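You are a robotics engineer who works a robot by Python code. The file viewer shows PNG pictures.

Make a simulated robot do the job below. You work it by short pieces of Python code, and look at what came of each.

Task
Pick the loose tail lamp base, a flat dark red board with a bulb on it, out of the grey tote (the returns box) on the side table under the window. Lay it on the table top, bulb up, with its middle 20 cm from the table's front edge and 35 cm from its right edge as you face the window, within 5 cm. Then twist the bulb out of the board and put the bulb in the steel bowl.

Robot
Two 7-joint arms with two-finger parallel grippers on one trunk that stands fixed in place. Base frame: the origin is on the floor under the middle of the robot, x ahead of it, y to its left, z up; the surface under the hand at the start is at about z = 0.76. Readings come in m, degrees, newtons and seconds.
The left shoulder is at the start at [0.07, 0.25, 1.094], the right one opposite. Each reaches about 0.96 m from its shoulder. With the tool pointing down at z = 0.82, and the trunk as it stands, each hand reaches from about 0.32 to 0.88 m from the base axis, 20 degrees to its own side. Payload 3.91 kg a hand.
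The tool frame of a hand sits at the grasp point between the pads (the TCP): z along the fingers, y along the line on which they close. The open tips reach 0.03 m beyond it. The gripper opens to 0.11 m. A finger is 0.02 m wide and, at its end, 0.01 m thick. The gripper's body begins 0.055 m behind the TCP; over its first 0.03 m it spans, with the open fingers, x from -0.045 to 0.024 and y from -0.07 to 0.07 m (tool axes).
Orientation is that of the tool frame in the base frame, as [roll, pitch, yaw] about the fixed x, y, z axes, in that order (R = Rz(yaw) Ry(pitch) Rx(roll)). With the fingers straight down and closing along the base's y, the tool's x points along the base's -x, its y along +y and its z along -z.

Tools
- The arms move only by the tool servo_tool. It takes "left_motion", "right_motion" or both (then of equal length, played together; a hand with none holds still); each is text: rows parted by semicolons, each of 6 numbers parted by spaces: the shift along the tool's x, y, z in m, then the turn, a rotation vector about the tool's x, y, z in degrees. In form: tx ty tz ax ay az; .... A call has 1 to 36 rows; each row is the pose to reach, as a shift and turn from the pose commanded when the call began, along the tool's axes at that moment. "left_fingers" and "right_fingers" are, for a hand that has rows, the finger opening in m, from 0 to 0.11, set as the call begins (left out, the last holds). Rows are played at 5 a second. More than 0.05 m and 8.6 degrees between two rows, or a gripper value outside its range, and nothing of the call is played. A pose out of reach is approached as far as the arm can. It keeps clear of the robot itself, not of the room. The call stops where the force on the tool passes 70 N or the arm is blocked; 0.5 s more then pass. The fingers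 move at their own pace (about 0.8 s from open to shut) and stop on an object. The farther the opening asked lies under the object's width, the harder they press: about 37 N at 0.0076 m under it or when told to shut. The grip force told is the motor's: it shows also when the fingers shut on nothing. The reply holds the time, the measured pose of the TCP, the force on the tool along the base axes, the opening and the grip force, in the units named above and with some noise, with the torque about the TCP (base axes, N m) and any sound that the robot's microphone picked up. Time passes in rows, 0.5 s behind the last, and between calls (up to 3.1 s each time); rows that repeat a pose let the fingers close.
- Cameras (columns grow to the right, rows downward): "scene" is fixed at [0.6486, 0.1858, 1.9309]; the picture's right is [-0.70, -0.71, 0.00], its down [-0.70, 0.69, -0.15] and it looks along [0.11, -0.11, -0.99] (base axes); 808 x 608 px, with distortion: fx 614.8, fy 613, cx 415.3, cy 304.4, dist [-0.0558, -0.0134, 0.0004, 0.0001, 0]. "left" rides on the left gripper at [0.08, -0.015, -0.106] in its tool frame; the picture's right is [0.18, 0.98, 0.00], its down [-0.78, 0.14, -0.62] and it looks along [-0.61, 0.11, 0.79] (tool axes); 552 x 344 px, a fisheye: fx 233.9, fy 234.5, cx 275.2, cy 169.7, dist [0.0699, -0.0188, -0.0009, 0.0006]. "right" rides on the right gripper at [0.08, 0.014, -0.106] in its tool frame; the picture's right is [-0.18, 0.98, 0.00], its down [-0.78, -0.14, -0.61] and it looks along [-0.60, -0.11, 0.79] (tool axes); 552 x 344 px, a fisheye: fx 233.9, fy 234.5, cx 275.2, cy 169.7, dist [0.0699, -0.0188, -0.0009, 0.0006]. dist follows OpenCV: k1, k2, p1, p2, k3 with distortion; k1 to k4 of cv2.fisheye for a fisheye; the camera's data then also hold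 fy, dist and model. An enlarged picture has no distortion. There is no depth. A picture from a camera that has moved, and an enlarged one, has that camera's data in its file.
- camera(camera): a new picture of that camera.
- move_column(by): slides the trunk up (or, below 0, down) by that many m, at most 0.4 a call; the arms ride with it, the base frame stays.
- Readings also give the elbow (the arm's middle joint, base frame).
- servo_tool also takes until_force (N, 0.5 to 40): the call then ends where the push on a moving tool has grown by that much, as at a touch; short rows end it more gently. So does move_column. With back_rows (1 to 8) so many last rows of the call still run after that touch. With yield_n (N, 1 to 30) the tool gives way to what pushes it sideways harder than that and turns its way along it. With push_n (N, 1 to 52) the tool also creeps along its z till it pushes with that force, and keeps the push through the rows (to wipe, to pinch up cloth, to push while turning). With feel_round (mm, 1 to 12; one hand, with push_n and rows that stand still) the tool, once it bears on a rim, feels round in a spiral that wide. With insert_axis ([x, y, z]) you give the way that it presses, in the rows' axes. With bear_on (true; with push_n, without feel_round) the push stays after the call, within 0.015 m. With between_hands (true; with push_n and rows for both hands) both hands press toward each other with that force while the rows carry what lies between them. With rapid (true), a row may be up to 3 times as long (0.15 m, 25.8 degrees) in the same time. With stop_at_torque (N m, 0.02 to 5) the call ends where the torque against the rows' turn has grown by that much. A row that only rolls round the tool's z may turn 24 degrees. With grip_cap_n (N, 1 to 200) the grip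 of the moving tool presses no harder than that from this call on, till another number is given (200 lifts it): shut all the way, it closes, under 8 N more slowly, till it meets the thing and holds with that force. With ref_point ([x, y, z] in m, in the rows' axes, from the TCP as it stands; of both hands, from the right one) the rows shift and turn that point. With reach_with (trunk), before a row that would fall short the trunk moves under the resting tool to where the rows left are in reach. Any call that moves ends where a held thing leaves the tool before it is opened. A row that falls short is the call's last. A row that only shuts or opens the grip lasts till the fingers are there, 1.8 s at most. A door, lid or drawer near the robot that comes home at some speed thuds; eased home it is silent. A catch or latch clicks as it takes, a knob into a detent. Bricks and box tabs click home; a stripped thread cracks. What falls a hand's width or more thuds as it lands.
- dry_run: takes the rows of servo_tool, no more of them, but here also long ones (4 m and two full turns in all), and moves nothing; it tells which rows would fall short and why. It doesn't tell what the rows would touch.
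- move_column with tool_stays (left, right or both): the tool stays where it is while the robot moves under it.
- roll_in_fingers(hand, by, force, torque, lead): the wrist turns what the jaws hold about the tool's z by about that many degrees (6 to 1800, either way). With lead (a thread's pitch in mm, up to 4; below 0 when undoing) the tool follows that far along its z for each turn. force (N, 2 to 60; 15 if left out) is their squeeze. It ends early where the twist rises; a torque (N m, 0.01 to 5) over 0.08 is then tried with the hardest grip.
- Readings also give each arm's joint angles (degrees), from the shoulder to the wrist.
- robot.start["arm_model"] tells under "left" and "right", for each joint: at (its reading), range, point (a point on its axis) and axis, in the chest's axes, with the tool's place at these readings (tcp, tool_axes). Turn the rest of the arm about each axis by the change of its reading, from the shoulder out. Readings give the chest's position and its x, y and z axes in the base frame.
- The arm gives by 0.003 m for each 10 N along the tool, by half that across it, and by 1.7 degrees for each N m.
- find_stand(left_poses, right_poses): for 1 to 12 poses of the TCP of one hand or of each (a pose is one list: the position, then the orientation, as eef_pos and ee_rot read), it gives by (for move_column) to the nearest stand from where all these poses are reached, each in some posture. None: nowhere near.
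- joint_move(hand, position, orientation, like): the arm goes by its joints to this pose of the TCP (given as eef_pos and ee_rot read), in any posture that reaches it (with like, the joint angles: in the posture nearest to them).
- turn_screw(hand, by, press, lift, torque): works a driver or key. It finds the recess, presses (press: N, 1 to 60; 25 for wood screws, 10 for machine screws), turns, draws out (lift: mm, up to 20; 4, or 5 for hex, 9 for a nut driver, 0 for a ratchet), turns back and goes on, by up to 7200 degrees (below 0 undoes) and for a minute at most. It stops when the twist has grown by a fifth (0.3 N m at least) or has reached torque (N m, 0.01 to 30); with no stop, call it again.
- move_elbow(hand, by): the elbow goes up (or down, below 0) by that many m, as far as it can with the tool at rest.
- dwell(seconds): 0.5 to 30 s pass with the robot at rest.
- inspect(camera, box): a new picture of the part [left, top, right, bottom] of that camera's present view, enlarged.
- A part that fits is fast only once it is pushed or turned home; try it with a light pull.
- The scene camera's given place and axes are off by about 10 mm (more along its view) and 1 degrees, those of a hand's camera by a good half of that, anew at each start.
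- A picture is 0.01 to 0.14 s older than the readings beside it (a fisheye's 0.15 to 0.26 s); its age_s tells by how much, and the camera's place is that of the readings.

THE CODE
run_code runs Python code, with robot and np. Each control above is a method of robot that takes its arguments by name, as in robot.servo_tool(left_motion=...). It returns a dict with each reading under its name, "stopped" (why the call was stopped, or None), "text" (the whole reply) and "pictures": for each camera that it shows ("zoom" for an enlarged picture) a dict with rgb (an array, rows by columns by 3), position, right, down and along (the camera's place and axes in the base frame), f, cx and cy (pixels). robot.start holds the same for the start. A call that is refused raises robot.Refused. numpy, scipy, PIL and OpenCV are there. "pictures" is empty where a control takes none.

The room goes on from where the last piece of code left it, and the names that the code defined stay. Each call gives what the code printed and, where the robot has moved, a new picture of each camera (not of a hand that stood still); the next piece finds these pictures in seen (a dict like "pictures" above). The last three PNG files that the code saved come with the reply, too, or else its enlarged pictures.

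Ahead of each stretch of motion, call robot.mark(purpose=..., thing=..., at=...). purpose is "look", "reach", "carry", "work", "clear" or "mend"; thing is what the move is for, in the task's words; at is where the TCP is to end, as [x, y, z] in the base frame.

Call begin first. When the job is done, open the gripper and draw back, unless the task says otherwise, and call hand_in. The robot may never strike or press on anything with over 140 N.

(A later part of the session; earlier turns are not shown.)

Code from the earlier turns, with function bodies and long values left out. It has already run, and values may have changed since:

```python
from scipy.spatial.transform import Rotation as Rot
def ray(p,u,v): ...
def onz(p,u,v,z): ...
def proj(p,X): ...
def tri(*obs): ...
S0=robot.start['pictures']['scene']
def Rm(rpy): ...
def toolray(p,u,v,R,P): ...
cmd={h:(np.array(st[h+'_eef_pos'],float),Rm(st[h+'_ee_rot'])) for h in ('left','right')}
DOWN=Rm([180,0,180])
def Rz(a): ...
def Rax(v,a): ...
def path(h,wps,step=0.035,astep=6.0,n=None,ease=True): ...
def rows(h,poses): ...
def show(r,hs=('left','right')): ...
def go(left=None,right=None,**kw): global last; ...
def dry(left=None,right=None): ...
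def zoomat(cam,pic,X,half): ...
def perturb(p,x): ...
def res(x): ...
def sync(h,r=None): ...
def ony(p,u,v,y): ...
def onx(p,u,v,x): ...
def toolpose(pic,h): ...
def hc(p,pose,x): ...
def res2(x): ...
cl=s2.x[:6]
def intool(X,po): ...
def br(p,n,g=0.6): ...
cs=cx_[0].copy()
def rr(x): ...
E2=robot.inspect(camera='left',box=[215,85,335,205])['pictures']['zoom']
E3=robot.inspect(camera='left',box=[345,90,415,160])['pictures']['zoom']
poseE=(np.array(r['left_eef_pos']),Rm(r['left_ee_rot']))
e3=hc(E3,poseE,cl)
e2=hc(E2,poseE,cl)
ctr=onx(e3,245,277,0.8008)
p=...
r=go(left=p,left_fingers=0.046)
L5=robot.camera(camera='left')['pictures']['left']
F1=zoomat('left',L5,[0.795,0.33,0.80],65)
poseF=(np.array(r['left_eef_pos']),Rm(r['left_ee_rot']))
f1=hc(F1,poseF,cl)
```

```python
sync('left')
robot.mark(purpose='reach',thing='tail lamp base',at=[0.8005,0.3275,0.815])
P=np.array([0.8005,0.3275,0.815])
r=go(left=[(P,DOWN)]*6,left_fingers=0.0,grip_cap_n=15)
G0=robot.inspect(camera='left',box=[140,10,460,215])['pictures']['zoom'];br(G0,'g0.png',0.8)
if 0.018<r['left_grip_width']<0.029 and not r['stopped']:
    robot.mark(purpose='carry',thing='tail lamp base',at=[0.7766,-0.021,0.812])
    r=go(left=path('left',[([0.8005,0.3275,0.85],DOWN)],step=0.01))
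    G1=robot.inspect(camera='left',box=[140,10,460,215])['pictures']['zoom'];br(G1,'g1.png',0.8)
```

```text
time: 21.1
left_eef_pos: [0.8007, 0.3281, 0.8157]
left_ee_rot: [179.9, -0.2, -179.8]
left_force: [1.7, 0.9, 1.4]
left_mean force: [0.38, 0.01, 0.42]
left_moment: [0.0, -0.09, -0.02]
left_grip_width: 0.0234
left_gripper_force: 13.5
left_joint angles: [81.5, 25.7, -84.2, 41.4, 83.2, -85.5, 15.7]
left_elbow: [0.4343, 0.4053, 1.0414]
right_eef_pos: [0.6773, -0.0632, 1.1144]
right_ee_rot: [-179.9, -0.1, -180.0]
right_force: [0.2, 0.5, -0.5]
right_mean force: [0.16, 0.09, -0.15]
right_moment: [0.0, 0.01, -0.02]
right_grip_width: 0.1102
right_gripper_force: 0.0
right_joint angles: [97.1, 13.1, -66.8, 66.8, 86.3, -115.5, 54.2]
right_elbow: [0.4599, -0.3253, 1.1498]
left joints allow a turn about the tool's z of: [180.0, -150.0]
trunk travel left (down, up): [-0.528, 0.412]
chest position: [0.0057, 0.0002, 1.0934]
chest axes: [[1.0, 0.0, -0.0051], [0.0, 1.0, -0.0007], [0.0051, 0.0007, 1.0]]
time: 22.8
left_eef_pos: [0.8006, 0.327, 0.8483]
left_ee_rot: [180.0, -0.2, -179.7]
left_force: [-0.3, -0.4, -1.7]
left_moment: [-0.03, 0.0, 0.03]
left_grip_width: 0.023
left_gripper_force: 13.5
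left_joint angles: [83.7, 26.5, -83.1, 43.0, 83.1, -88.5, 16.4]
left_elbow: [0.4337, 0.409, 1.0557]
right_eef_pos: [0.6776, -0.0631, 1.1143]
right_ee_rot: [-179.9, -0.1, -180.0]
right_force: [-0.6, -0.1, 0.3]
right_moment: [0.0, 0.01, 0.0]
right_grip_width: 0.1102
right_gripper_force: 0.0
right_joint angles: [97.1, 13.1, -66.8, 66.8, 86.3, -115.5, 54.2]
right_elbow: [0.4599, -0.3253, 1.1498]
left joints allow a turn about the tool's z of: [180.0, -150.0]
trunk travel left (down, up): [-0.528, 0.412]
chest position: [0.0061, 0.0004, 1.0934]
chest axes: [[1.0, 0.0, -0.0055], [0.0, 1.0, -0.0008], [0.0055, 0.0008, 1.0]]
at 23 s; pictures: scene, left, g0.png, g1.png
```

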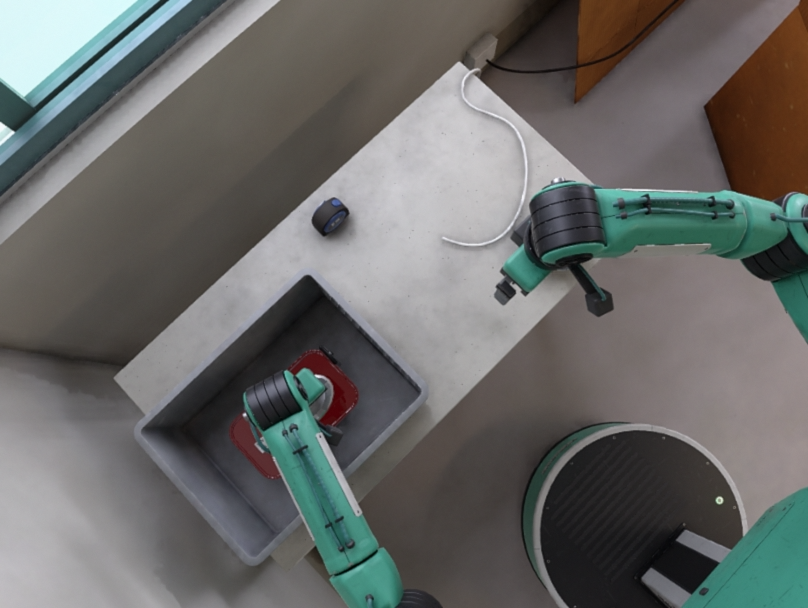

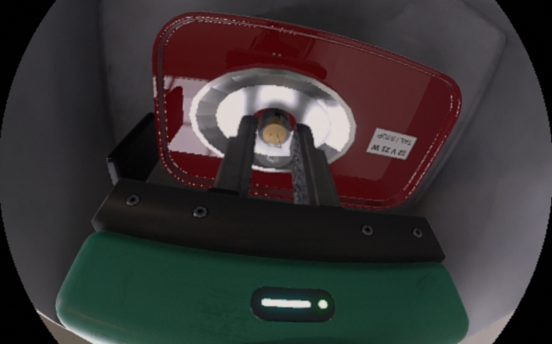

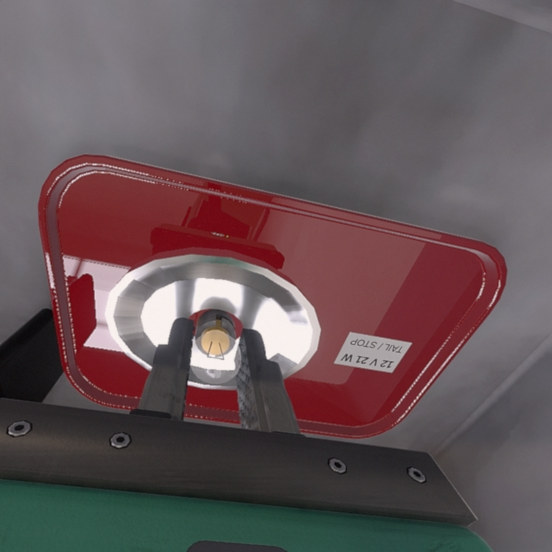

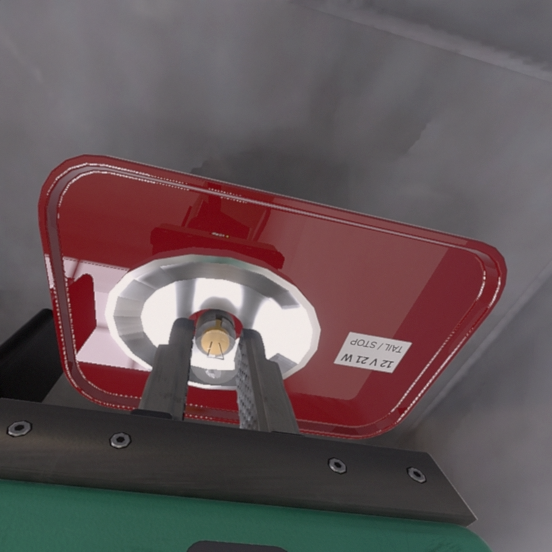

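```python
TB=np.array([0.7766,-0.021]);RB=Rz(-60)@DOWN
pL=path('left',[([0.8005,0.3275,0.975],DOWN),([0.798,0.295,1.028],Rz(-4)@DOWN),([0.788,0.15,1.034],Rz(-33)@DOWN),([0.778,0.01,1.024],Rz(-58)@DOWN),([*TB,0.97],RB),([*TB,0.835],RB)],n=36,step=0.03,astep=8)
pR=path('right',[([0.75,-0.28,1.0],DOWN)],n=16);pR+=[pR[-1]]*20
for P,R in pL[::2]: print(P,round(np.degrees(Rot.from_matrix(R@DOWN.T).as_rotvec()[2]),1))
d=robot.dry_run(left_motion=rows('left',pL),right_motion=rows('right',pR));print(d['text'])
if 'every row is in reach' in d['text']:
    robot.mark(purpose='carry',thing='tail lamp base',at=[0.7766,-0.021,0.812])
    r=go(left=pL,right=pR,right_fingers=0.046)
```

```text
[0.8005 0.3275 0.8591] 0.0
[0.8005 0.3275 0.8825] 0.0
[0.8005 0.3275 0.9113] 0.0
[0.8005 0.3275 0.9441] 0.0
[0.8005 0.3272 0.9797] -0.0
[0.7988 0.3058 1.0216] -2.6
[0.7964 0.2722 1.0303] -7.9
[0.7931 0.2252 1.0328] -17.5
[0.7896 0.1724 1.0339] -28.6
[0.786  0.1218 1.0337] -38.5
[0.782  0.0688 1.0313] -48.8
[0.7788 0.0239 1.0266] -56.4
[ 0.7772 -0.007   1.0086] -59.2
[ 0.7766 -0.021   0.9653] -60.0
[ 0.7766 -0.021   0.9293] -60.0
[ 0.7766 -0.021   0.8962] -60.0
[ 0.7766 -0.021   0.8673] -60.0
[ 0.7766 -0.021   0.8441] -60.0
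every row is in reach
time: 31.3
left_eef_pos: [0.7764, -0.0221, 0.8349]
left_ee_rot: [-179.9, -0.2, 120.2]
left_force: [0.0, 0.1, -3.0]
left_moment: [0.0, 0.01, -0.01]
left_grip_width: 0.023
left_gripper_force: 13.1
left_joint angles: [83.4, -7.3, -84.5, 28.6, 81.2, -87.2, -23.9]
left_elbow: [0.4592, 0.1771, 1.0498]
right_eef_pos: [0.7501, -0.2796, 1.0024]
right_ee_rot: [179.9, -0.1, -179.9]
right_force: [-0.4, -0.4, -0.7]
right_moment: [-0.02, 0.02, -0.02]
right_grip_width: 0.0466
right_gripper_force: 0.1
right_joint angles: [96.8, 32.0, -86.2, 61.8, 91.6, -98.9, 30.0]
right_elbow: [0.4188, -0.4466, 1.1372]
left joints allow a turn about the tool's z of: [140.0, -190.0]
right joints allow a turn about the tool's z of: [140.0, -200.0]
trunk travel left (down, up): [-0.528, 0.412]
chest position: [0.0055, -0.001, 1.0931]
chest axes: [[1.0, 0.0, -0.0054], [0.0, 1.0, 0.0011], [0.0054, -0.0011, 1.0]]
at 31 s; pictures: scene, right, left
```

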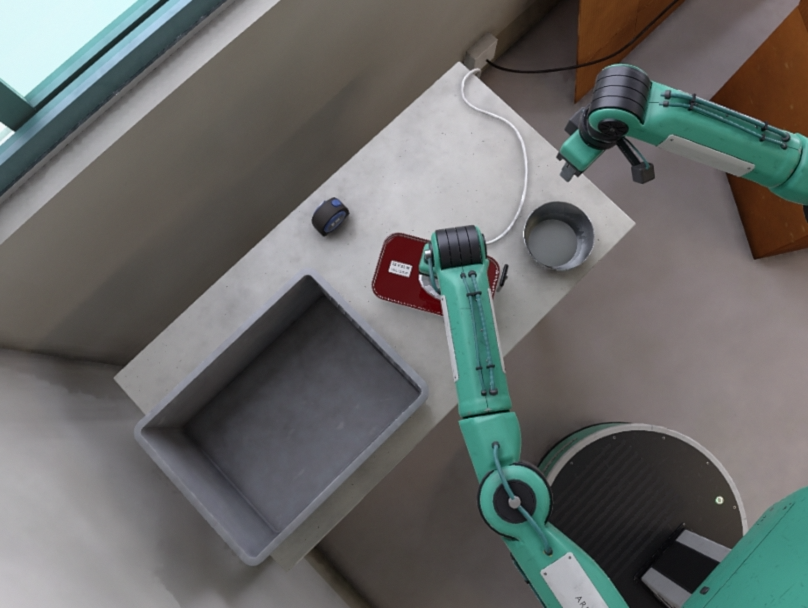

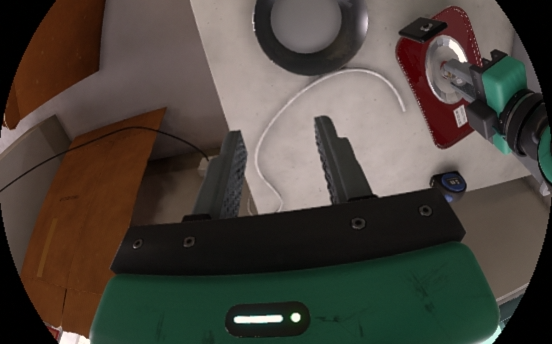

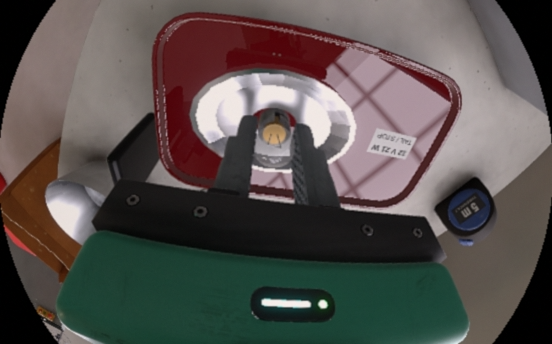

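```python
R2=robot.camera(camera='right')['pictures']['right'];poseR2=(np.array(r['right_eef_pos']),Rm(r['right_ee_rot']))
H1=robot.inspect(camera='right',box=[350,5,500,155])['pictures']['zoom']
H2=robot.inspect(camera='right',box=[215,90,345,220])['pictures']['zoom']
H3=robot.inspect(camera='scene',box=[360,150,650,370])['pictures']['zoom']
```

```text
at 31 s; pictures: 066_zoom.png, 067_zoom.png, 068_zoom.png
```

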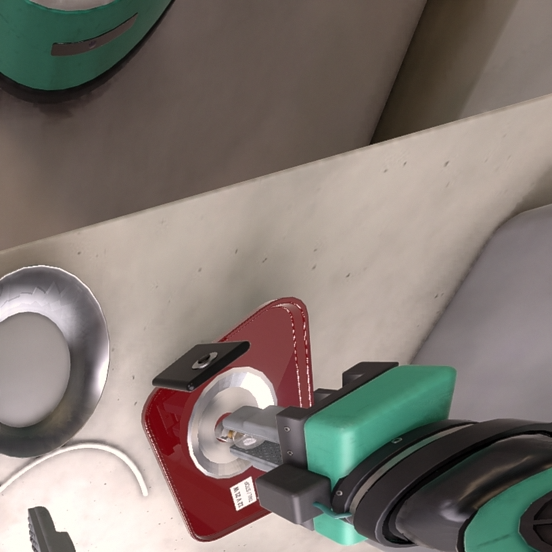

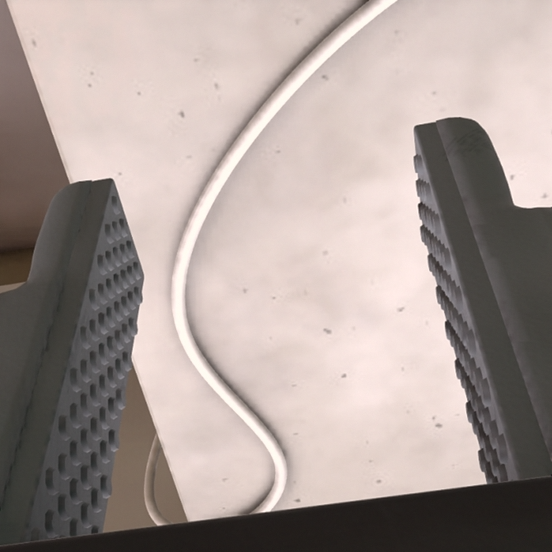

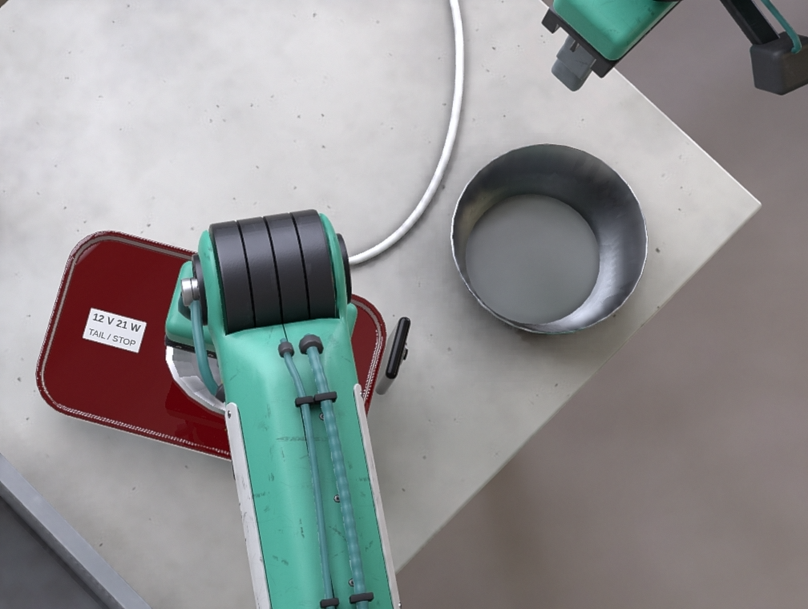

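```python
h3=perturb(H3,cs);s0=perturb(S0,cs)
zb=0.786
e_far=[onz(h3,125,232,zb),onz(h3,352,294,zb)];e_near=[onz(h3,62,413,zb),onz(h3,228,458,zb)]
e_l=[onz(h3,69,255,zb),onz(h3,37,370,zb)];e_r=[onz(h3,385,340,zb),onz(h3,367,412,zb)]
ax=(e_far[0]-e_far[1]);ax/=np.linalg.norm(ax);nn=np.array([-ax[1],ax[0],0]);print(ax)
cn=(np.mean(e_far,0)@nn+np.mean(e_near,0)@nn)/2;ca=(np.mean(e_l,0)@ax+np.mean(e_r,0)@ax)/2
mid=cn*nn+ca*ax;corner=onz(h3,761,204,0.76);print('mid',mid,'corner',corner,'front',onz(h3,400,570,0.76),mid-corner)
for uv in [(443,239),(456,243),(470,245),(483,244)]: print('gap',np.mean(e_far,0)@nn-onz(s0,*uv,0.763)@nn-0.003)
for z in (0.81,0.82,0.83): print('bowl',z,onz(h3,549.5,239,z),np.linalg.norm(onz(h3,451,239,z)-onz(h3,648,239,z)))
print('bowl floor',onz(h3,532,260,0.763))
for uv in [(112,180),(143,280),(415,126)]:
    o,d=toolray(H2,*uv,poseR2[1],poseR2[0]);print(o+d*(0.03-o[2])/d[2])
```

```text
[0.8667 0.4988 0.    ]
mid [ 0.8047 -0.0072  0.    ] corner [ 0.6096 -0.3726  0.76  ] front [0.6068 0.0022 0.76  ] [ 0.1951  0.3654 -0.76  ]
gap 0.011817399588986758
gap 0.010919121250771994
gap 0.014466552967445593
gap 0.023350958978368256
bowl 0.81 [ 0.6964 -0.2263  0.81  ] 0.13546212399701343
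bowl 0.82 [ 0.6961 -0.2226  0.82  ] 0.13425127243848883
bowl 0.83 [ 0.6957 -0.219   0.83  ] 0.13304042087996448
bowl floor [ 0.6961 -0.2234  0.763 ]
[ 0.0134 -0.0223  0.03  ]
[-0.0062 -0.0222  0.03  ]
[0.014  0.0262 0.03  ]
at 31 s; pictures: none, as the robot has not moved
```

```python
robot.mark(purpose='carry',thing='tail lamp base',at=[0.7766,-0.021,0.812])
P,Rc=cmd['left']
zs=[0.831,0.827,0.823,0.820,0.817]+list(np.arange(0.815,0.801,-0.0015))
r=go(left=[(np.array([P[0],P[1],z]),Rc) for z in zs],until_force=3.5)
```

```text
time: 33.9
left_eef_pos: [0.7773, -0.0227, 0.8115]
left_ee_rot: [180.0, -0.2, 120.2]
left_force: [-0.3, 0.2, -1.7]
left_moment: [-0.02, -0.07, -0.01]
left_grip_width: 0.023
left_gripper_force: 12.8
left_joint angles: [81.6, -8.0, -84.4, 27.1, 80.0, -85.5, -24.6]
left_elbow: [0.4596, 0.1731, 1.0375]
right_eef_pos: [0.7503, -0.2797, 1.002]
right_ee_rot: [179.9, -0.2, -179.9]
right_force: [-0.6, 0.1, 0.2]
right_moment: [-0.02, -0.02, -0.02]
right_grip_width: 0.0466
right_gripper_force: 0.2
right_joint angles: [96.8, 32.0, -86.2, 61.7, 91.6, -98.9, 30.0]
right_elbow: [0.4188, -0.4466, 1.1372]
left joints allow a turn about the tool's z of: [140.0, -200.0]
trunk travel left (down, up): [-0.529, 0.411]
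chest position: [0.0054, -0.0012, 1.093]
chest axes: [[1.0, 0.0, -0.0053], [0.0, 1.0, 0.0013], [0.0053, -0.0013, 1.0]]
stopped in row 10 (left hand): the force on the tool changed by as much as was asked; the commanded pose now lies on the row's line, as far along as the tool got
at 34 s; pictures: scene, left
```

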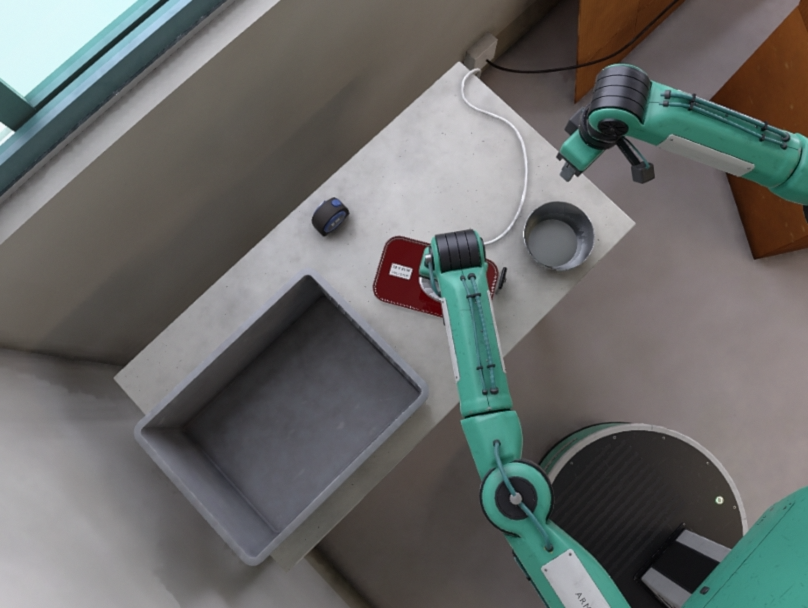

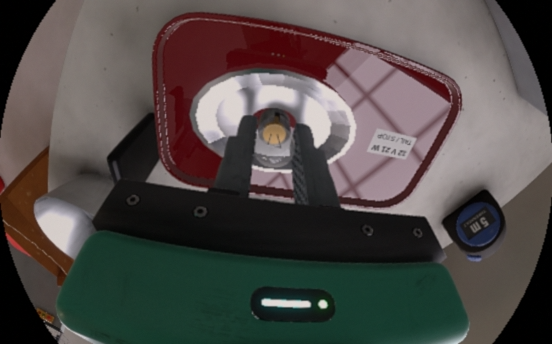

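```python
BULB=np.array([0.7773,-0.0227,0.7974])
P,Rc=cmd['left']
robot.mark(purpose='clear',thing='tail lamp base',at=[P[0],P[1],0.858])
r=go(left=[(P,Rc)]*3+path('left',[([P[0],P[1],0.858],Rc)],step=0.02),left_fingers=0.042)
RS=Rz(-20)@Rax([0,1,0],-38)@DOWN
print(RS)
Stip=np.array([0.700,-0.0155,0.763+0.006])
Stcp=Stip-0.03*RS[:,2]
RT=Rz(35)@DOWN
pL=path('left',[([0.735,-0.017,0.858],Rz(-42)@Rax([0,1,0],-17)@DOWN),(Stcp+[0.003,0,0.04],RS),(Stcp+[0,0,0.012],RS)],n=15)
pL+=[pL[-1]]*3
pR=[cmd['right']]*3+path('right',[([0.772,-0.07,0.915],Rz(30)@DOWN),([BULB[0],BULB[1],0.872],RT)],n=15)
d=robot.dry_run(left_motion=rows('left',pL),right_motion=rows('right',pR));print(d['text'])
if 'every row is in reach' in d['text'] and not r['stopped']:
    robot.mark(purpose='reach',thing='bulb',at=[BULB[0],BULB[1],0.815])
    r=go(left=pL,right=pR,left_fingers=0.004)
```

```text
time: 36.1
left_eef_pos: [0.7775, -0.0229, 0.8592]
left_ee_rot: [180.0, -0.3, 120.2]
left_force: [-0.9, 0.4, 0.2]
left_moment: [-0.01, -0.02, 0.03]
left_grip_width: 0.0421
left_gripper_force: 0.0
left_joint angles: [84.7, -7.0, -82.5, 29.7, 80.1, -89.4, -23.4]
left_elbow: [0.4642, 0.1816, 1.0619]
right_eef_pos: [0.7501, -0.2799, 1.0023]
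right_ee_rot: [179.9, -0.1, -179.9]
right_force: [-1.0, -0.6, 0.3]
right_moment: [0.02, 0.04, 0.01]
right_grip_width: 0.0466
right_gripper_force: 0.0
right_joint angles: [96.8, 32.0, -86.2, 61.7, 91.6, -98.9, 30.0]
right_elbow: [0.4188, -0.4466, 1.1372]
left joints allow a turn about the tool's z of: [140.0, -190.0]
trunk travel left (down, up): [-0.529, 0.411]
chest position: [0.0052, -0.0012, 1.0931]
chest axes: [[1.0, 0.0, -0.0051], [0.0, 1.0, 0.0013], [0.0051, -0.0013, 1.0]]
[[-0.7405  0.342   0.5785]
 [ 0.2695  0.9397 -0.2106]
 [-0.6157  0.     -0.788 ]]
every row is in reach
time: 40.8
left_eef_pos: [0.6825, -0.0075, 0.804]
left_ee_rot: [-179.8, 37.9, 160.1]
left_force: [-0.3, -0.9, -0.3]
left_moment: [-0.03, 0.0, 0.0]
left_grip_width: 0.0044
left_gripper_force: 0.1
left_joint angles: [70.5, 21.1, -84.4, 92.7, 40.0, -66.4, 57.9]
left_elbow: [0.4301, 0.3757, 0.9668]
right_eef_pos: [0.7754, -0.0223, 0.8734]
right_ee_rot: [179.6, 0.2, -144.9]
right_force: [-0.7, -0.3, -0.5]
right_moment: [0.04, 0.04, 0.05]
right_grip_width: 0.0466
right_gripper_force: 0.0
right_joint angles: [87.3, 1.3, -88.4, 40.1, 87.2, -88.4, 3.6]
right_elbow: [0.4676, -0.2387, 1.0774]
left joints allow a turn about the tool's z of: [280.0, -160.0]
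right joints allow a turn about the tool's z of: [170.0, -170.0]
trunk travel left (down, up): [-0.529, 0.411]
chest position: [0.0051, 0.0003, 1.0935]
chest axes: [[1.0, 0.0, -0.005], [0.0, 1.0, -0.0002], [0.005, 0.0002, 1.0]]
at 41 s; pictures: scene, right, left
```

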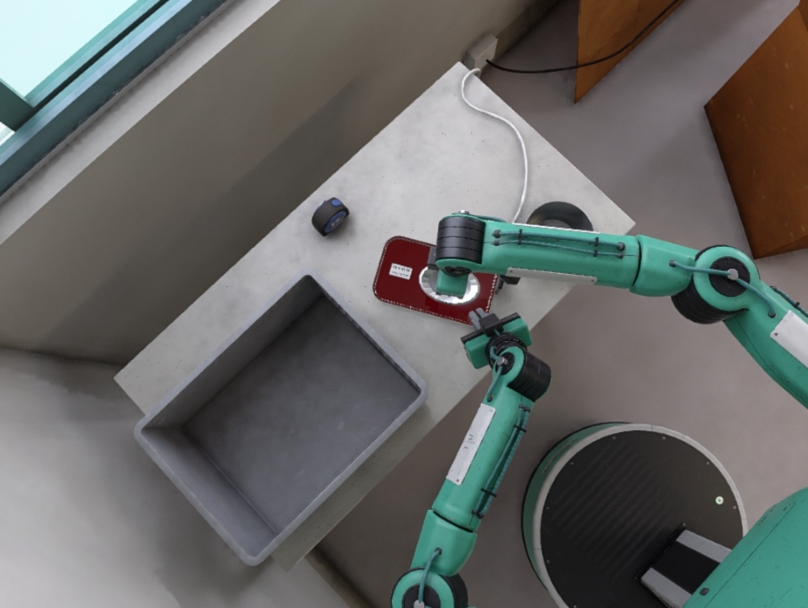

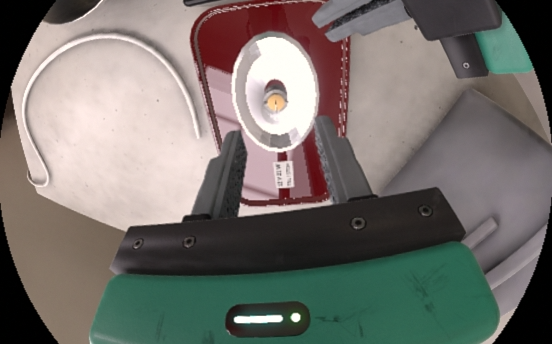

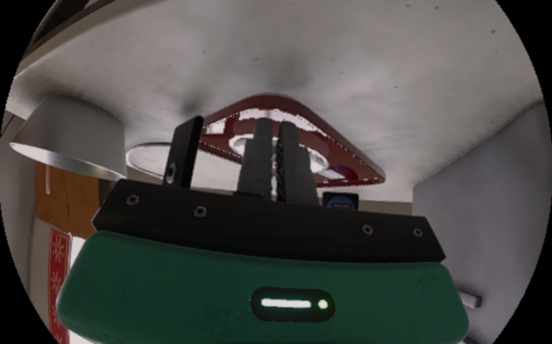

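```python
sync('left')
P,Rc=cmd['left']
robot.mark(purpose='work',thing='tail lamp base',at=list(P+[0.005,-0.002,-0.012]))
r=go(left=[(P+[0.005*min(1,i/2),-0.002*min(1,i/2),-0.0025*i],Rc) for i in range(1,11)],until_force=4)
if r['stopped']:
    P,Rc=cmd['left']
    r=go(left=[(P,Rc)]*4,push_n=12,bear_on=True,insert_axis=[float(x) for x in Rc.T@np.array([0,0,-1.])])
R3=robot.camera(camera='right')['pictures']['right'];poseR3=(np.array(r['right_eef_pos']),Rm(r['right_ee_rot']))
J1=robot.inspect(camera='right',box=[220,45,335,160])['pictures']['zoom']
```

```text
time: 42.5
left_eef_pos: [0.6879, -0.0104, 0.7954]
left_ee_rot: [-179.9, 37.9, 160.1]
left_force: [0.2, 0.3, -0.6]
left_moment: [0.0, -0.01, -0.02]
left_grip_width: 0.0042
left_gripper_force: 0.4
left_joint angles: [70.6, 20.4, -85.5, 91.0, 39.9, -65.0, 58.1]
left_elbow: [0.4303, 0.3709, 0.9692]
right_eef_pos: [0.7751, -0.0221, 0.8733]
right_ee_rot: [179.6, 0.2, -144.9]
right_force: [-0.4, -0.8, -0.1]
right_moment: [-0.01, -0.01, -0.03]
right_grip_width: 0.0466
right_gripper_force: 0.1
right_joint angles: [87.3, 1.4, -88.4, 40.2, 87.2, -88.5, 3.7]
right_elbow: [0.4726, -0.2388, 1.075]
left joints allow a turn about the tool's z of: [270.0, -160.0]
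trunk travel left (down, up): [-0.529, 0.411]
chest position: [0.0054, 0.0003, 1.0925]
chest axes: [[1.0, 0.0, -0.0049], [0.0, 1.0, -0.0004], [0.0049, 0.0004, 1.0]]
stopped in row 6 (left hand): the force on the tool changed by as much as was asked; the commanded pose now lies on the row's line, as far along as the tool got
time: 43.5
left_eef_pos: [0.6875, -0.0103, 0.7951]
left_ee_rot: [180.0, 38.6, 160.1]
left_force: [0.6, 0.2, 11.7]
left_mean force: [1.26, 0.6, 10.38]
left_still pressing with: 12
left_moment: [-0.07, -0.12, 0.02]
left_grip_width: 0.0042
left_gripper_force: 0.5
left_joint angles: [70.2, 20.5, -85.4, 91.1, 39.2, -64.6, 58.2]
left_elbow: [0.4296, 0.3699, 0.9667]
right_eef_pos: [0.7762, -0.0225, 0.8743]
right_ee_rot: [179.6, 0.2, -144.9]
right_force: [-0.2, 0.0, -0.6]
right_mean force: [0.46, 0.01, 0.05]
right_moment: [-0.04, 0.01, -0.01]
right_grip_width: 0.0466
right_gripper_force: 0.1
right_joint angles: [87.3, 1.2, -88.4, 39.9, 87.2, -88.5, 3.5]
right_elbow: [0.4684, -0.241, 1.0769]
left joints allow a turn about the tool's z of: [280.0, -160.0]
trunk travel left (down, up): [-0.529, 0.411]
chest position: [0.0047, -0.0004, 1.0937]
chest axes: [[1.0, 0.0, -0.0038], [0.0, 1.0, -0.0004], [0.0038, 0.0004, 1.0]]
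at 44 s; pictures: scene, left, 078_zoom.png
```

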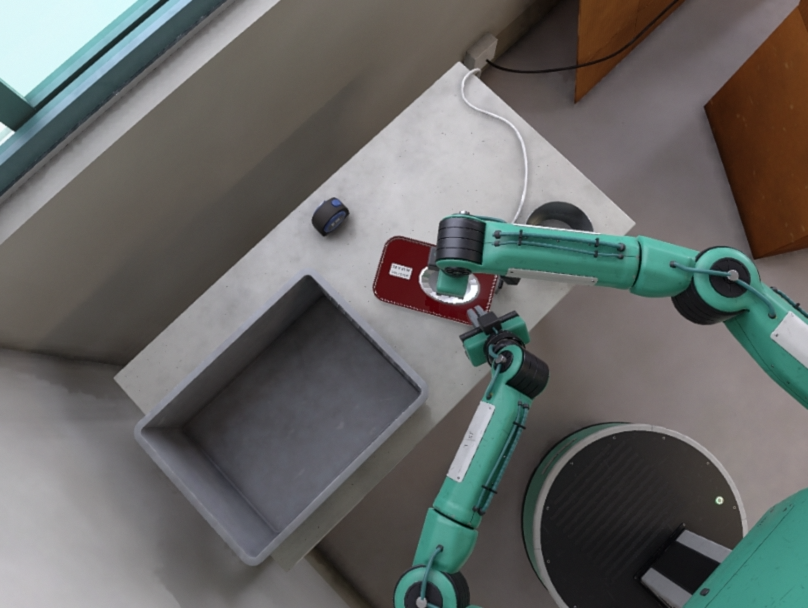

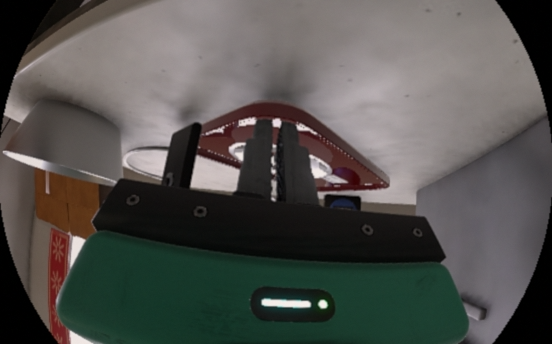

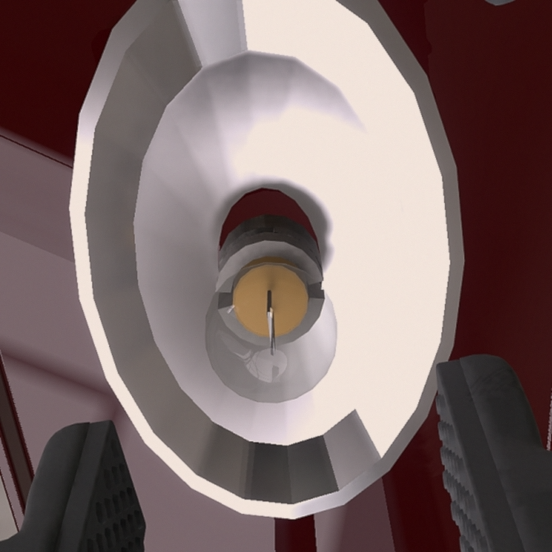

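```python
tp=[]
for uv in [(112,420),(437,363)]:
    o,d=toolray(J1,*uv,poseR3[1],poseR3[0]);tp.append(o+d*(0.03-o[2])/d[2])
print(tp);off=np.mean(tp,0)-[0.0098,0,0.03];print(off)
cr=np.r_[-off,0,0,0]
j1=hc(J1,poseR3,cr)
print(onz(j1,271,335,0.7974),onz(j1,271,300,0.7825),onz(j1,271,292,0.779))
ctr=onz(j1,271,292,0.779)
for uv in [(218,300),(323,290)]:
    d=onz(j1,*uv,0.779)-ctr;print(np.degrees(np.arctan2(d[1],d[0])))
```

```text
[array([ 0.0134, -0.0199,  0.03  ]), array([0.014 , 0.0281, 0.03  ])]
[0.0039 0.0041 0.    ]
[ 0.7787 -0.0224  0.7974] [ 0.7779 -0.0226  0.7825] [ 0.7777 -0.0227  0.779 ]
-56.50851573767392
116.91256557290806
at 44 s; pictures: none, as the robot has not moved
```

```python
sync('right')
PG=np.array([0.7776,-0.0226,0.8165])
robot.mark(purpose='reach',thing='bulb',at=list(PG))
r=go(right=path('right',[(PG,RT)],step=0.015))
sync('right')
r=go(right=[(PG,RT)]*6,right_fingers=0.0,grip_cap_n=15)
K1=robot.inspect(camera='right',box=[240,95,320,175])['pictures']['zoom'];br(K1,'k1.png',0.7)
```

```text
time: 45.4
left_eef_pos: [0.6876, -0.0103, 0.7952]
left_ee_rot: [-179.9, 38.6, 160.1]
left_force: [0.3, 0.5, 13.8]
left_still pressing with: 12
left_moment: [-0.01, -0.11, -0.01]
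left_grip_width: 0.0042
left_gripper_force: 0.3
left_joint angles: [70.2, 20.5, -85.3, 91.0, 39.4, -64.6, 58.2]
left_elbow: [0.4296, 0.3699, 0.9667]
right_eef_pos: [0.7772, -0.0209, 0.816]
right_ee_rot: [-179.8, 0.3, -144.9]
right_force: [-0.8, 1.1, 0.1]
right_moment: [-0.02, -0.02, 0.0]
right_grip_width: 0.0466
right_gripper_force: 0.1
right_joint angles: [82.8, 0.1, -88.8, 37.3, 84.4, -84.5, 2.3]
right_elbow: [0.467, -0.2297, 1.0445]
right joints allow a turn about the tool's z of: [170.0, -170.0]
trunk travel left (down, up): [-0.529, 0.411]
chest position: [0.0047, -0.0004, 1.0936]
chest axes: [[1.0, 0.0, -0.0038], [0.0, 1.0, -0.0004], [0.0038, 0.0004, 1.0]]
time: 47.1
left_eef_pos: [0.6878, -0.0103, 0.7951]
left_ee_rot: [180.0, 38.6, 160.1]
left_force: [3.1, -0.1, 11.2]
left_mean force: [0.34, 0.0, 11.06]
left_still pressing with: 12
left_moment: [-0.05, -0.16, -0.01]
left_grip_width: 0.0042
left_gripper_force: 0.0
left_joint angles: [70.2, 20.4, -85.4, 91.0, 39.2, -64.6, 58.2]
left_elbow: [0.4296, 0.3699, 0.9667]
right_eef_pos: [0.777, -0.0224, 0.8173]
right_ee_rot: [180.0, -0.5, -145.1]
right_force: [-2.6, -0.5, 1.5]
right_mean force: [-0.78, 0.21, 0.25]
right_moment: [-0.04, 0.01, -0.02]
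right_grip_width: 0.0222
right_gripper_force: 11.9
right_joint angles: [82.8, -0.5, -88.6, 35.8, 84.6, -85.2, 1.5]
right_elbow: [0.4673, -0.224, 1.0456]
right joints allow a turn about the tool's z of: [170.0, -170.0]
trunk travel left (down, up): [-0.529, 0.411]
chest position: [0.0045, -0.0003, 1.0937]
chest axes: [[1.0, 0.0, -0.0036], [0.0, 1.0, -0.0005], [0.0036, 0.0005, 1.0]]
at 47 s; pictures: scene, right, k1.png
```

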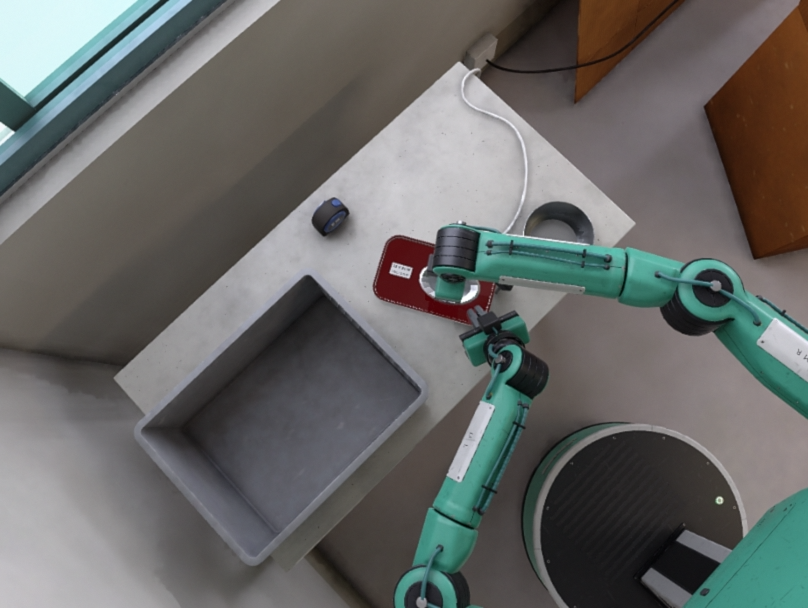

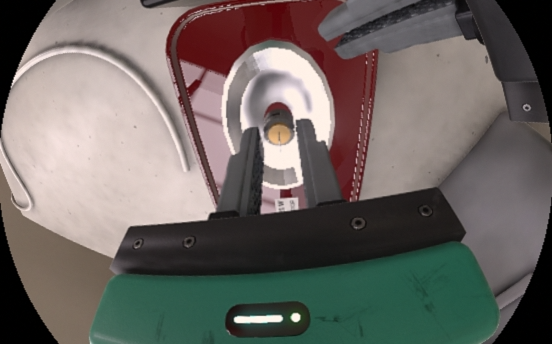

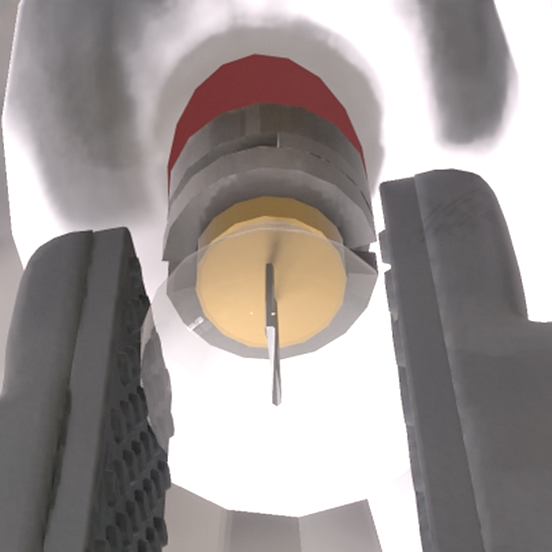

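```python
robot.mark(purpose='work',thing='bulb',at=[0.7776,-0.0226,0.815])
P,Rc=cmd['right']
angs=[0,0,0,0,3]+list(np.linspace(9,87,13))+[90]
r=go(right=[(P,Rz(a)@Rc) for a in angs],push_n=9,stop_at_torque=0.2)
K2=robot.inspect(camera='right',box=[240,95,320,175])['pictures']['zoom'];br(K2,'k2.png',0.7)
```

```text
time: 51.2
left_eef_pos: [0.6877, -0.0104, 0.7951]
left_ee_rot: [-179.9, 38.7, 160.1]
left_force: [2.0, 0.3, 12.0]
left_still pressing with: 12
left_moment: [-0.05, -0.16, 0.08]
left_grip_width: 0.0042
left_gripper_force: 0.3
left_joint angles: [70.1, 20.4, -85.3, 90.9, 39.1, -64.5, 58.2]
left_elbow: [0.4292, 0.372, 0.9658]
right_eef_pos: [0.7775, -0.0227, 0.8176]
right_ee_rot: [-179.9, 0.2, -55.4]
right_force: [1.2, -0.3, 8.8]
right_moment: [-0.07, -0.06, -0.02]
right_grip_width: 0.0221
right_gripper_force: 13.9
right_joint angles: [81.8, -0.4, -85.5, 36.1, 81.5, -85.8, -88.2]
right_elbow: [0.4679, -0.2253, 1.0392]
right joints allow a turn about the tool's z of: [260.0, -80.0]
trunk travel left (down, up): [-0.529, 0.411]
chest position: [0.0025, 0.0015, 1.0931]
chest axes: [[1.0, -0.0001, -0.0029], [0.0001, 1.0, -0.0006], [0.0029, 0.0006, 1.0]]
at 51 s; pictures: scene, right, k2.png
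```

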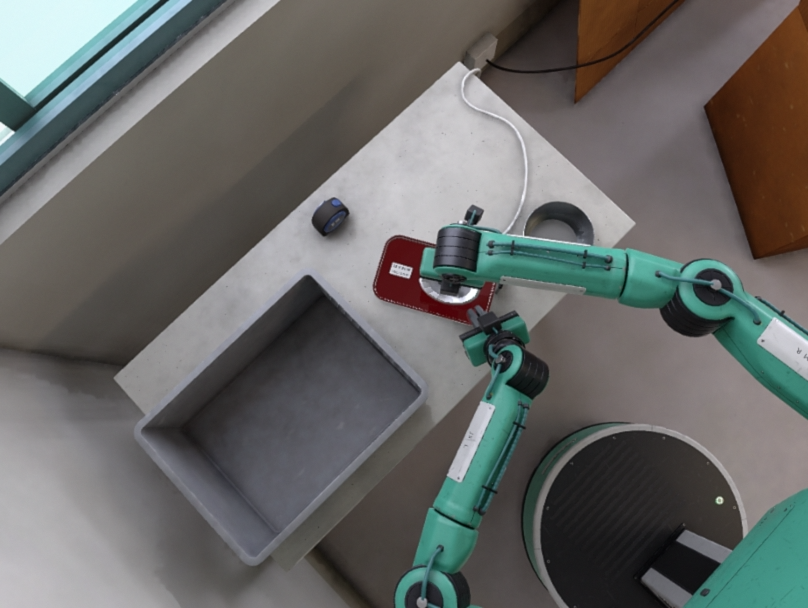

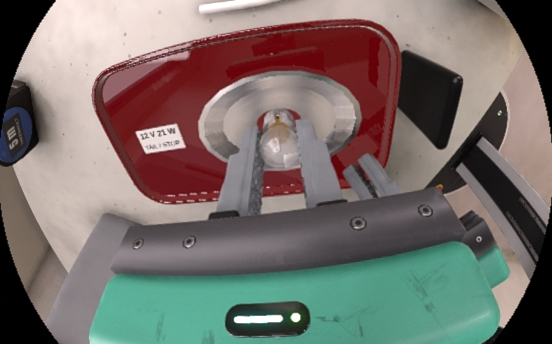

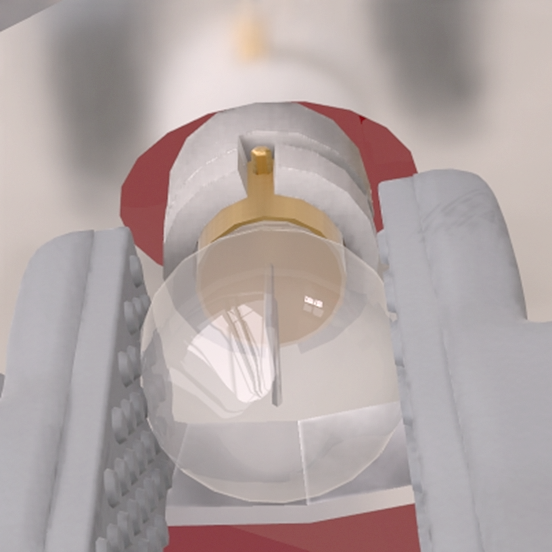

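```python
sync('right')
P,Rc=cmd['right']
robot.mark(purpose='work',thing='bulb',at=list(P+[0,0,0.036]))
r=go(right=[(P+[0,0,dz],Rc) for dz in (0.003,0.006,0.010,0.014,0.018,0.022,0.026,0.031,0.036)],until_force=15)
K3=robot.inspect(camera='right',box=[230,70,335,175])['pictures']['zoom'];br(K3,'k3.png',0.8)
```

```text
time: 53.5
left_eef_pos: [0.6877, -0.0104, 0.7951]
left_ee_rot: [-179.9, 38.6, 160.1]
left_force: [0.3, 0.9, 12.0]
left_still pressing with: 12
left_moment: [-0.02, -0.17, 0.03]
left_grip_width: 0.0042
left_gripper_force: 0.1
left_joint angles: [70.2, 20.4, -85.3, 91.0, 39.2, -64.7, 58.2]
left_elbow: [0.4287, 0.3709, 0.9687]
right_eef_pos: [0.7794, -0.0241, 0.8479]
right_ee_rot: [179.8, 0.3, -55.3]
right_force: [-0.1, 0.2, -0.8]
right_moment: [0.01, 0.01, 0.01]
right_grip_width: 0.0223
right_gripper_force: 14.4
right_joint angles: [83.9, 0.3, -84.0, 37.6, 81.8, -88.7, -87.6]
right_elbow: [0.4664, -0.2328, 1.0526]
right joints allow a turn about the tool's z of: [260.0, -80.0]
trunk travel left (down, up): [-0.529, 0.411]
chest position: [0.004, -0.0003, 1.0919]
chest axes: [[1.0, 0.0, -0.0039], [0.0, 1.0, -0.0004], [0.0039, 0.0004, 1.0]]
at 54 s; pictures: scene, right, k3.png
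```

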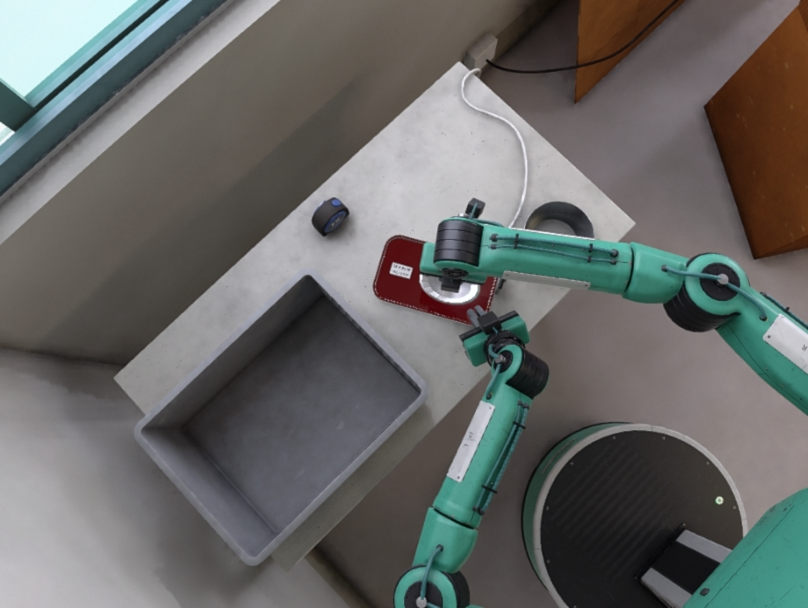

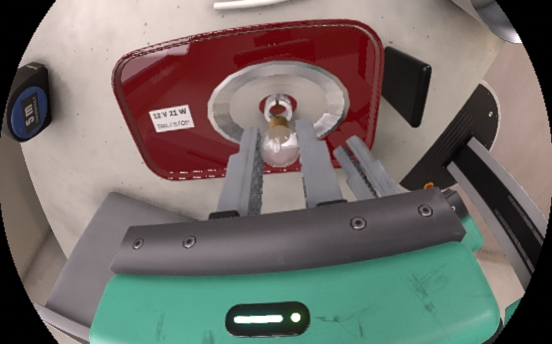

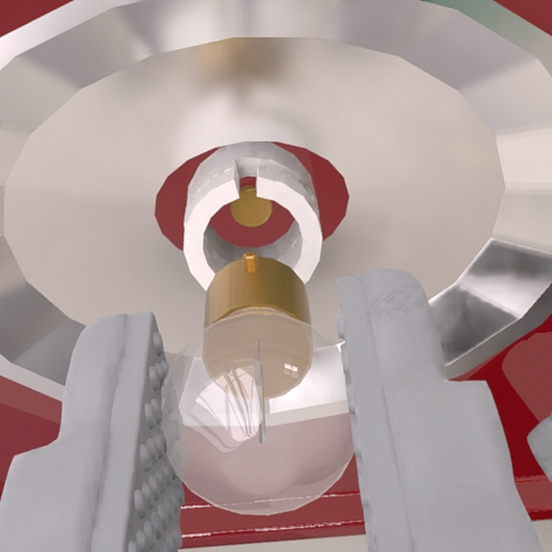

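```python
sync('right');sync('left')
P,Rc=cmd['right'];Pl,Rl_=cmd['left']
RW=Rz(110)@DOWN;BW=np.array([0.696,-0.223])
pR=path('right',[([0.777,-0.035,0.893],Rc),([0.74,-0.125,0.912],Rz(117)@DOWN),([0.698,-0.218,0.892],RW),([*BW,0.832],RW)],n=17)
pL=path('left',[(Pl+[-0.003,0.001,0.03],Rl_),([0.54,0.06,0.90],Rl_)],n=15);pL=[cmd['left']]*2+pL
d=robot.dry_run(left_motion=rows('left',pL),right_motion=rows('right',pR));print(d['text'])
if 'every row is in reach' in d['text']:
    robot.mark(purpose='carry',thing='bulb',at=[0.696,-0.223,0.814])
    r=go(left=pL,right=pR)
    K4=robot.inspect(camera='right',box=[190,50,370,210])['pictures']['zoom'];br(K4,'k4.png',0.8)
```

```text
every row is in reach
time: 57.3
left_eef_pos: [0.5406, 0.0585, 0.8959]
left_ee_rot: [-179.9, 38.0, 160.1]
left_force: [0.2, -0.9, -0.4]
left_moment: [0.0, -0.03, 0.03]
left_grip_width: 0.0042
left_gripper_force: 0.1
left_joint angles: [74.4, 35.5, -81.1, 125.3, 43.8, -82.3, 68.3]
left_elbow: [0.392, 0.4662, 1.0054]
right_eef_pos: [0.6948, -0.224, 0.8331]
right_ee_rot: [179.7, -0.1, -69.9]
right_force: [-1.0, 0.0, -0.6]
right_moment: [0.0, -0.01, 0.02]
right_grip_width: 0.0223
right_gripper_force: 14.7
right_joint angles: [79.8, 34.4, -83.3, 77.7, 81.4, -89.2, -67.3]
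right_elbow: [0.4072, -0.4618, 1.0356]
left joints allow a turn about the tool's z of: [290.0, -170.0]
right joints allow a turn about the tool's z of: [240.0, -100.0]
trunk travel left (down, up): [-0.529, 0.411]
chest position: [0.0044, -0.0004, 1.0952]
chest axes: [[1.0, -0.0001, -0.0043], [0.0001, 1.0, 0.0002], [0.0043, -0.0002, 1.0]]
at 57 s; pictures: scene, right, left, k4.png
```

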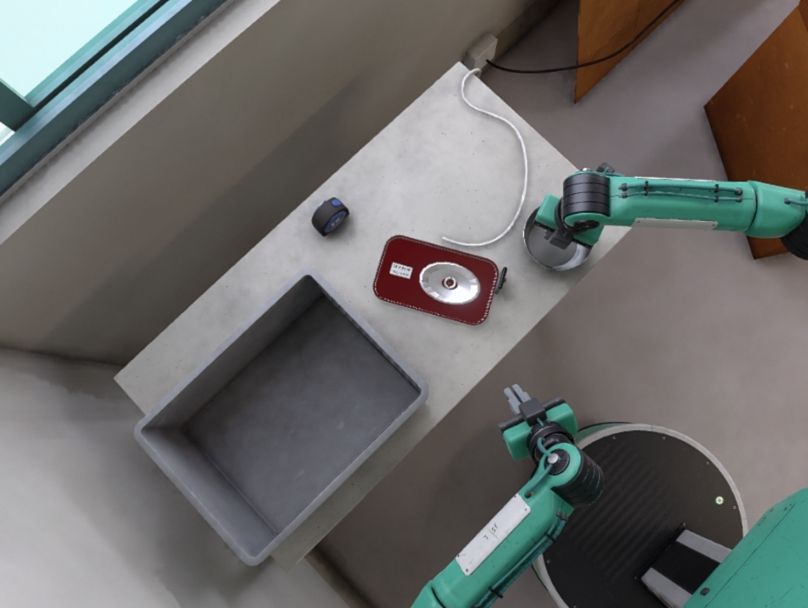

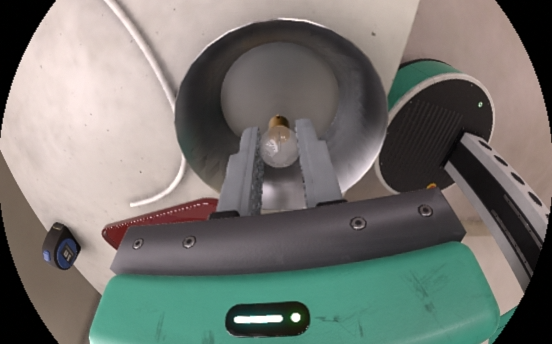

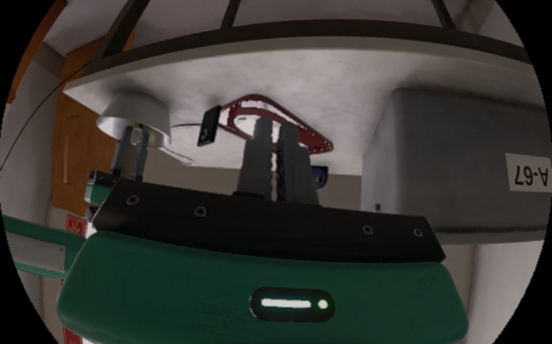

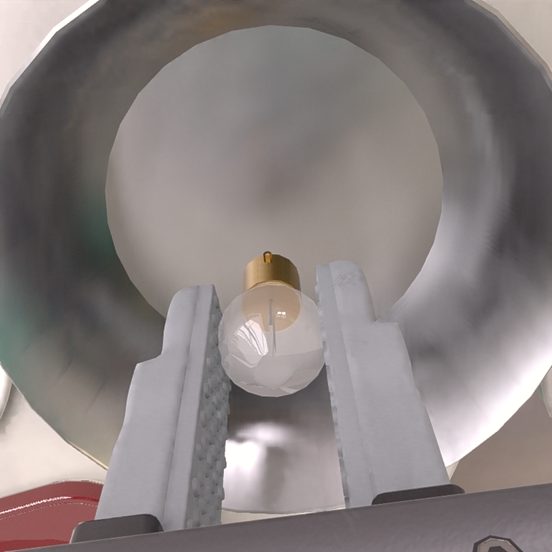

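```python
sync('right');P,Rc=cmd['right']
robot.mark(purpose='carry',thing='bulb',at=[P[0],P[1],0.813])
zs=[0.829,0.825,0.822,0.819]+list(np.arange(0.817,0.798,-0.0015))
r=go(right=[(np.array([P[0],P[1],z]),Rc) for z in zs],until_force=2.5)
if r['stopped'] and r['right_eef_pos'][2]<0.821:
    P,Rc=cmd['right']
    robot.mark(purpose='clear',thing='bulb',at=[0.58,-0.33,0.97])
    pR=[(P,Rc)]*4+path('right',[([P[0],P[1],0.89],Rc),([0.58,-0.33,0.97],Rc)],step=0.028)
    r=go(right=pR,right_fingers=0.045)
    M1=robot.inspect(camera='scene',box=[360,150,650,370])['pictures']['zoom']
    M2=robot.inspect(camera='scene',box=[515,195,605,280])['pictures']['zoom']
```

```text
time: 59.8
left_eef_pos: [0.541, 0.0584, 0.8955]
left_ee_rot: [180.0, 38.0, 160.1]
left_force: [-0.3, 0.6, 0.8]
left_moment: [-0.01, -0.03, 0.0]
left_grip_width: 0.0042
left_gripper_force: 0.1
left_joint angles: [74.4, 35.5, -81.1, 125.1, 44.0, -82.3, 68.3]
left_elbow: [0.3947, 0.4655, 1.0038]
right_eef_pos: [0.695, -0.224, 0.8137]
right_ee_rot: [179.7, -0.1, -69.9]
right_force: [0.7, 0.2, 0.6]
right_moment: [0.01, 0.02, 0.01]
right_grip_width: 0.0223
right_gripper_force: 14.1
right_joint angles: [78.1, 34.1, -83.6, 77.0, 80.4, -87.6, -67.6]
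right_elbow: [0.4088, -0.4579, 1.0262]
right joints allow a turn about the tool's z of: [240.0, -100.0]
trunk travel left (down, up): [-0.529, 0.411]
chest position: [0.0044, -0.0004, 1.0952]
chest axes: [[1.0, 0.0, -0.0043], [0.0, 1.0, 0.0002], [0.0043, -0.0002, 1.0]]
stopped in row 10 (right hand): the force on the tool changed by as much as was asked; the commanded pose now lies on the row's line, as far along as the tool got
time: 64.6
left_eef_pos: [0.5421, 0.0584, 0.8943]
left_ee_rot: [180.0, 38.0, 160.1]
left_force: [0.2, -0.4, 0.5]
left_moment: [0.01, -0.01, -0.02]
left_grip_width: 0.0042
left_gripper_force: 0.0
left_joint angles: [74.6, 35.5, -80.9, 125.1, 44.4, -82.5, 68.2]
left_elbow: [0.3956, 0.4649, 1.0042]
right_eef_pos: [0.5805, -0.3301, 0.969]
right_ee_rot: [179.9, -0.1, -69.8]
right_force: [-0.1, -0.2, -0.2]
right_moment: [0.04, 0.02, 0.0]
right_grip_width: 0.0451
right_gripper_force: 0.0
right_joint angles: [88.9, 56.6, -78.0, 101.9, 91.5, -101.0, -64.8]
right_elbow: [0.3064, -0.5743, 1.0916]
right joints allow a turn about the tool's z of: [230.0, -100.0]
trunk travel left (down, up): [-0.529, 0.411]
chest position: [0.0044, -0.0012, 1.0898]
chest axes: [[1.0, -0.0001, -0.0039], [0.0001, 1.0, 0.0006], [0.0039, -0.0006, 1.0]]
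at 65 s; pictures: scene, right, 096_zoom.png, 097_zoom.png
```

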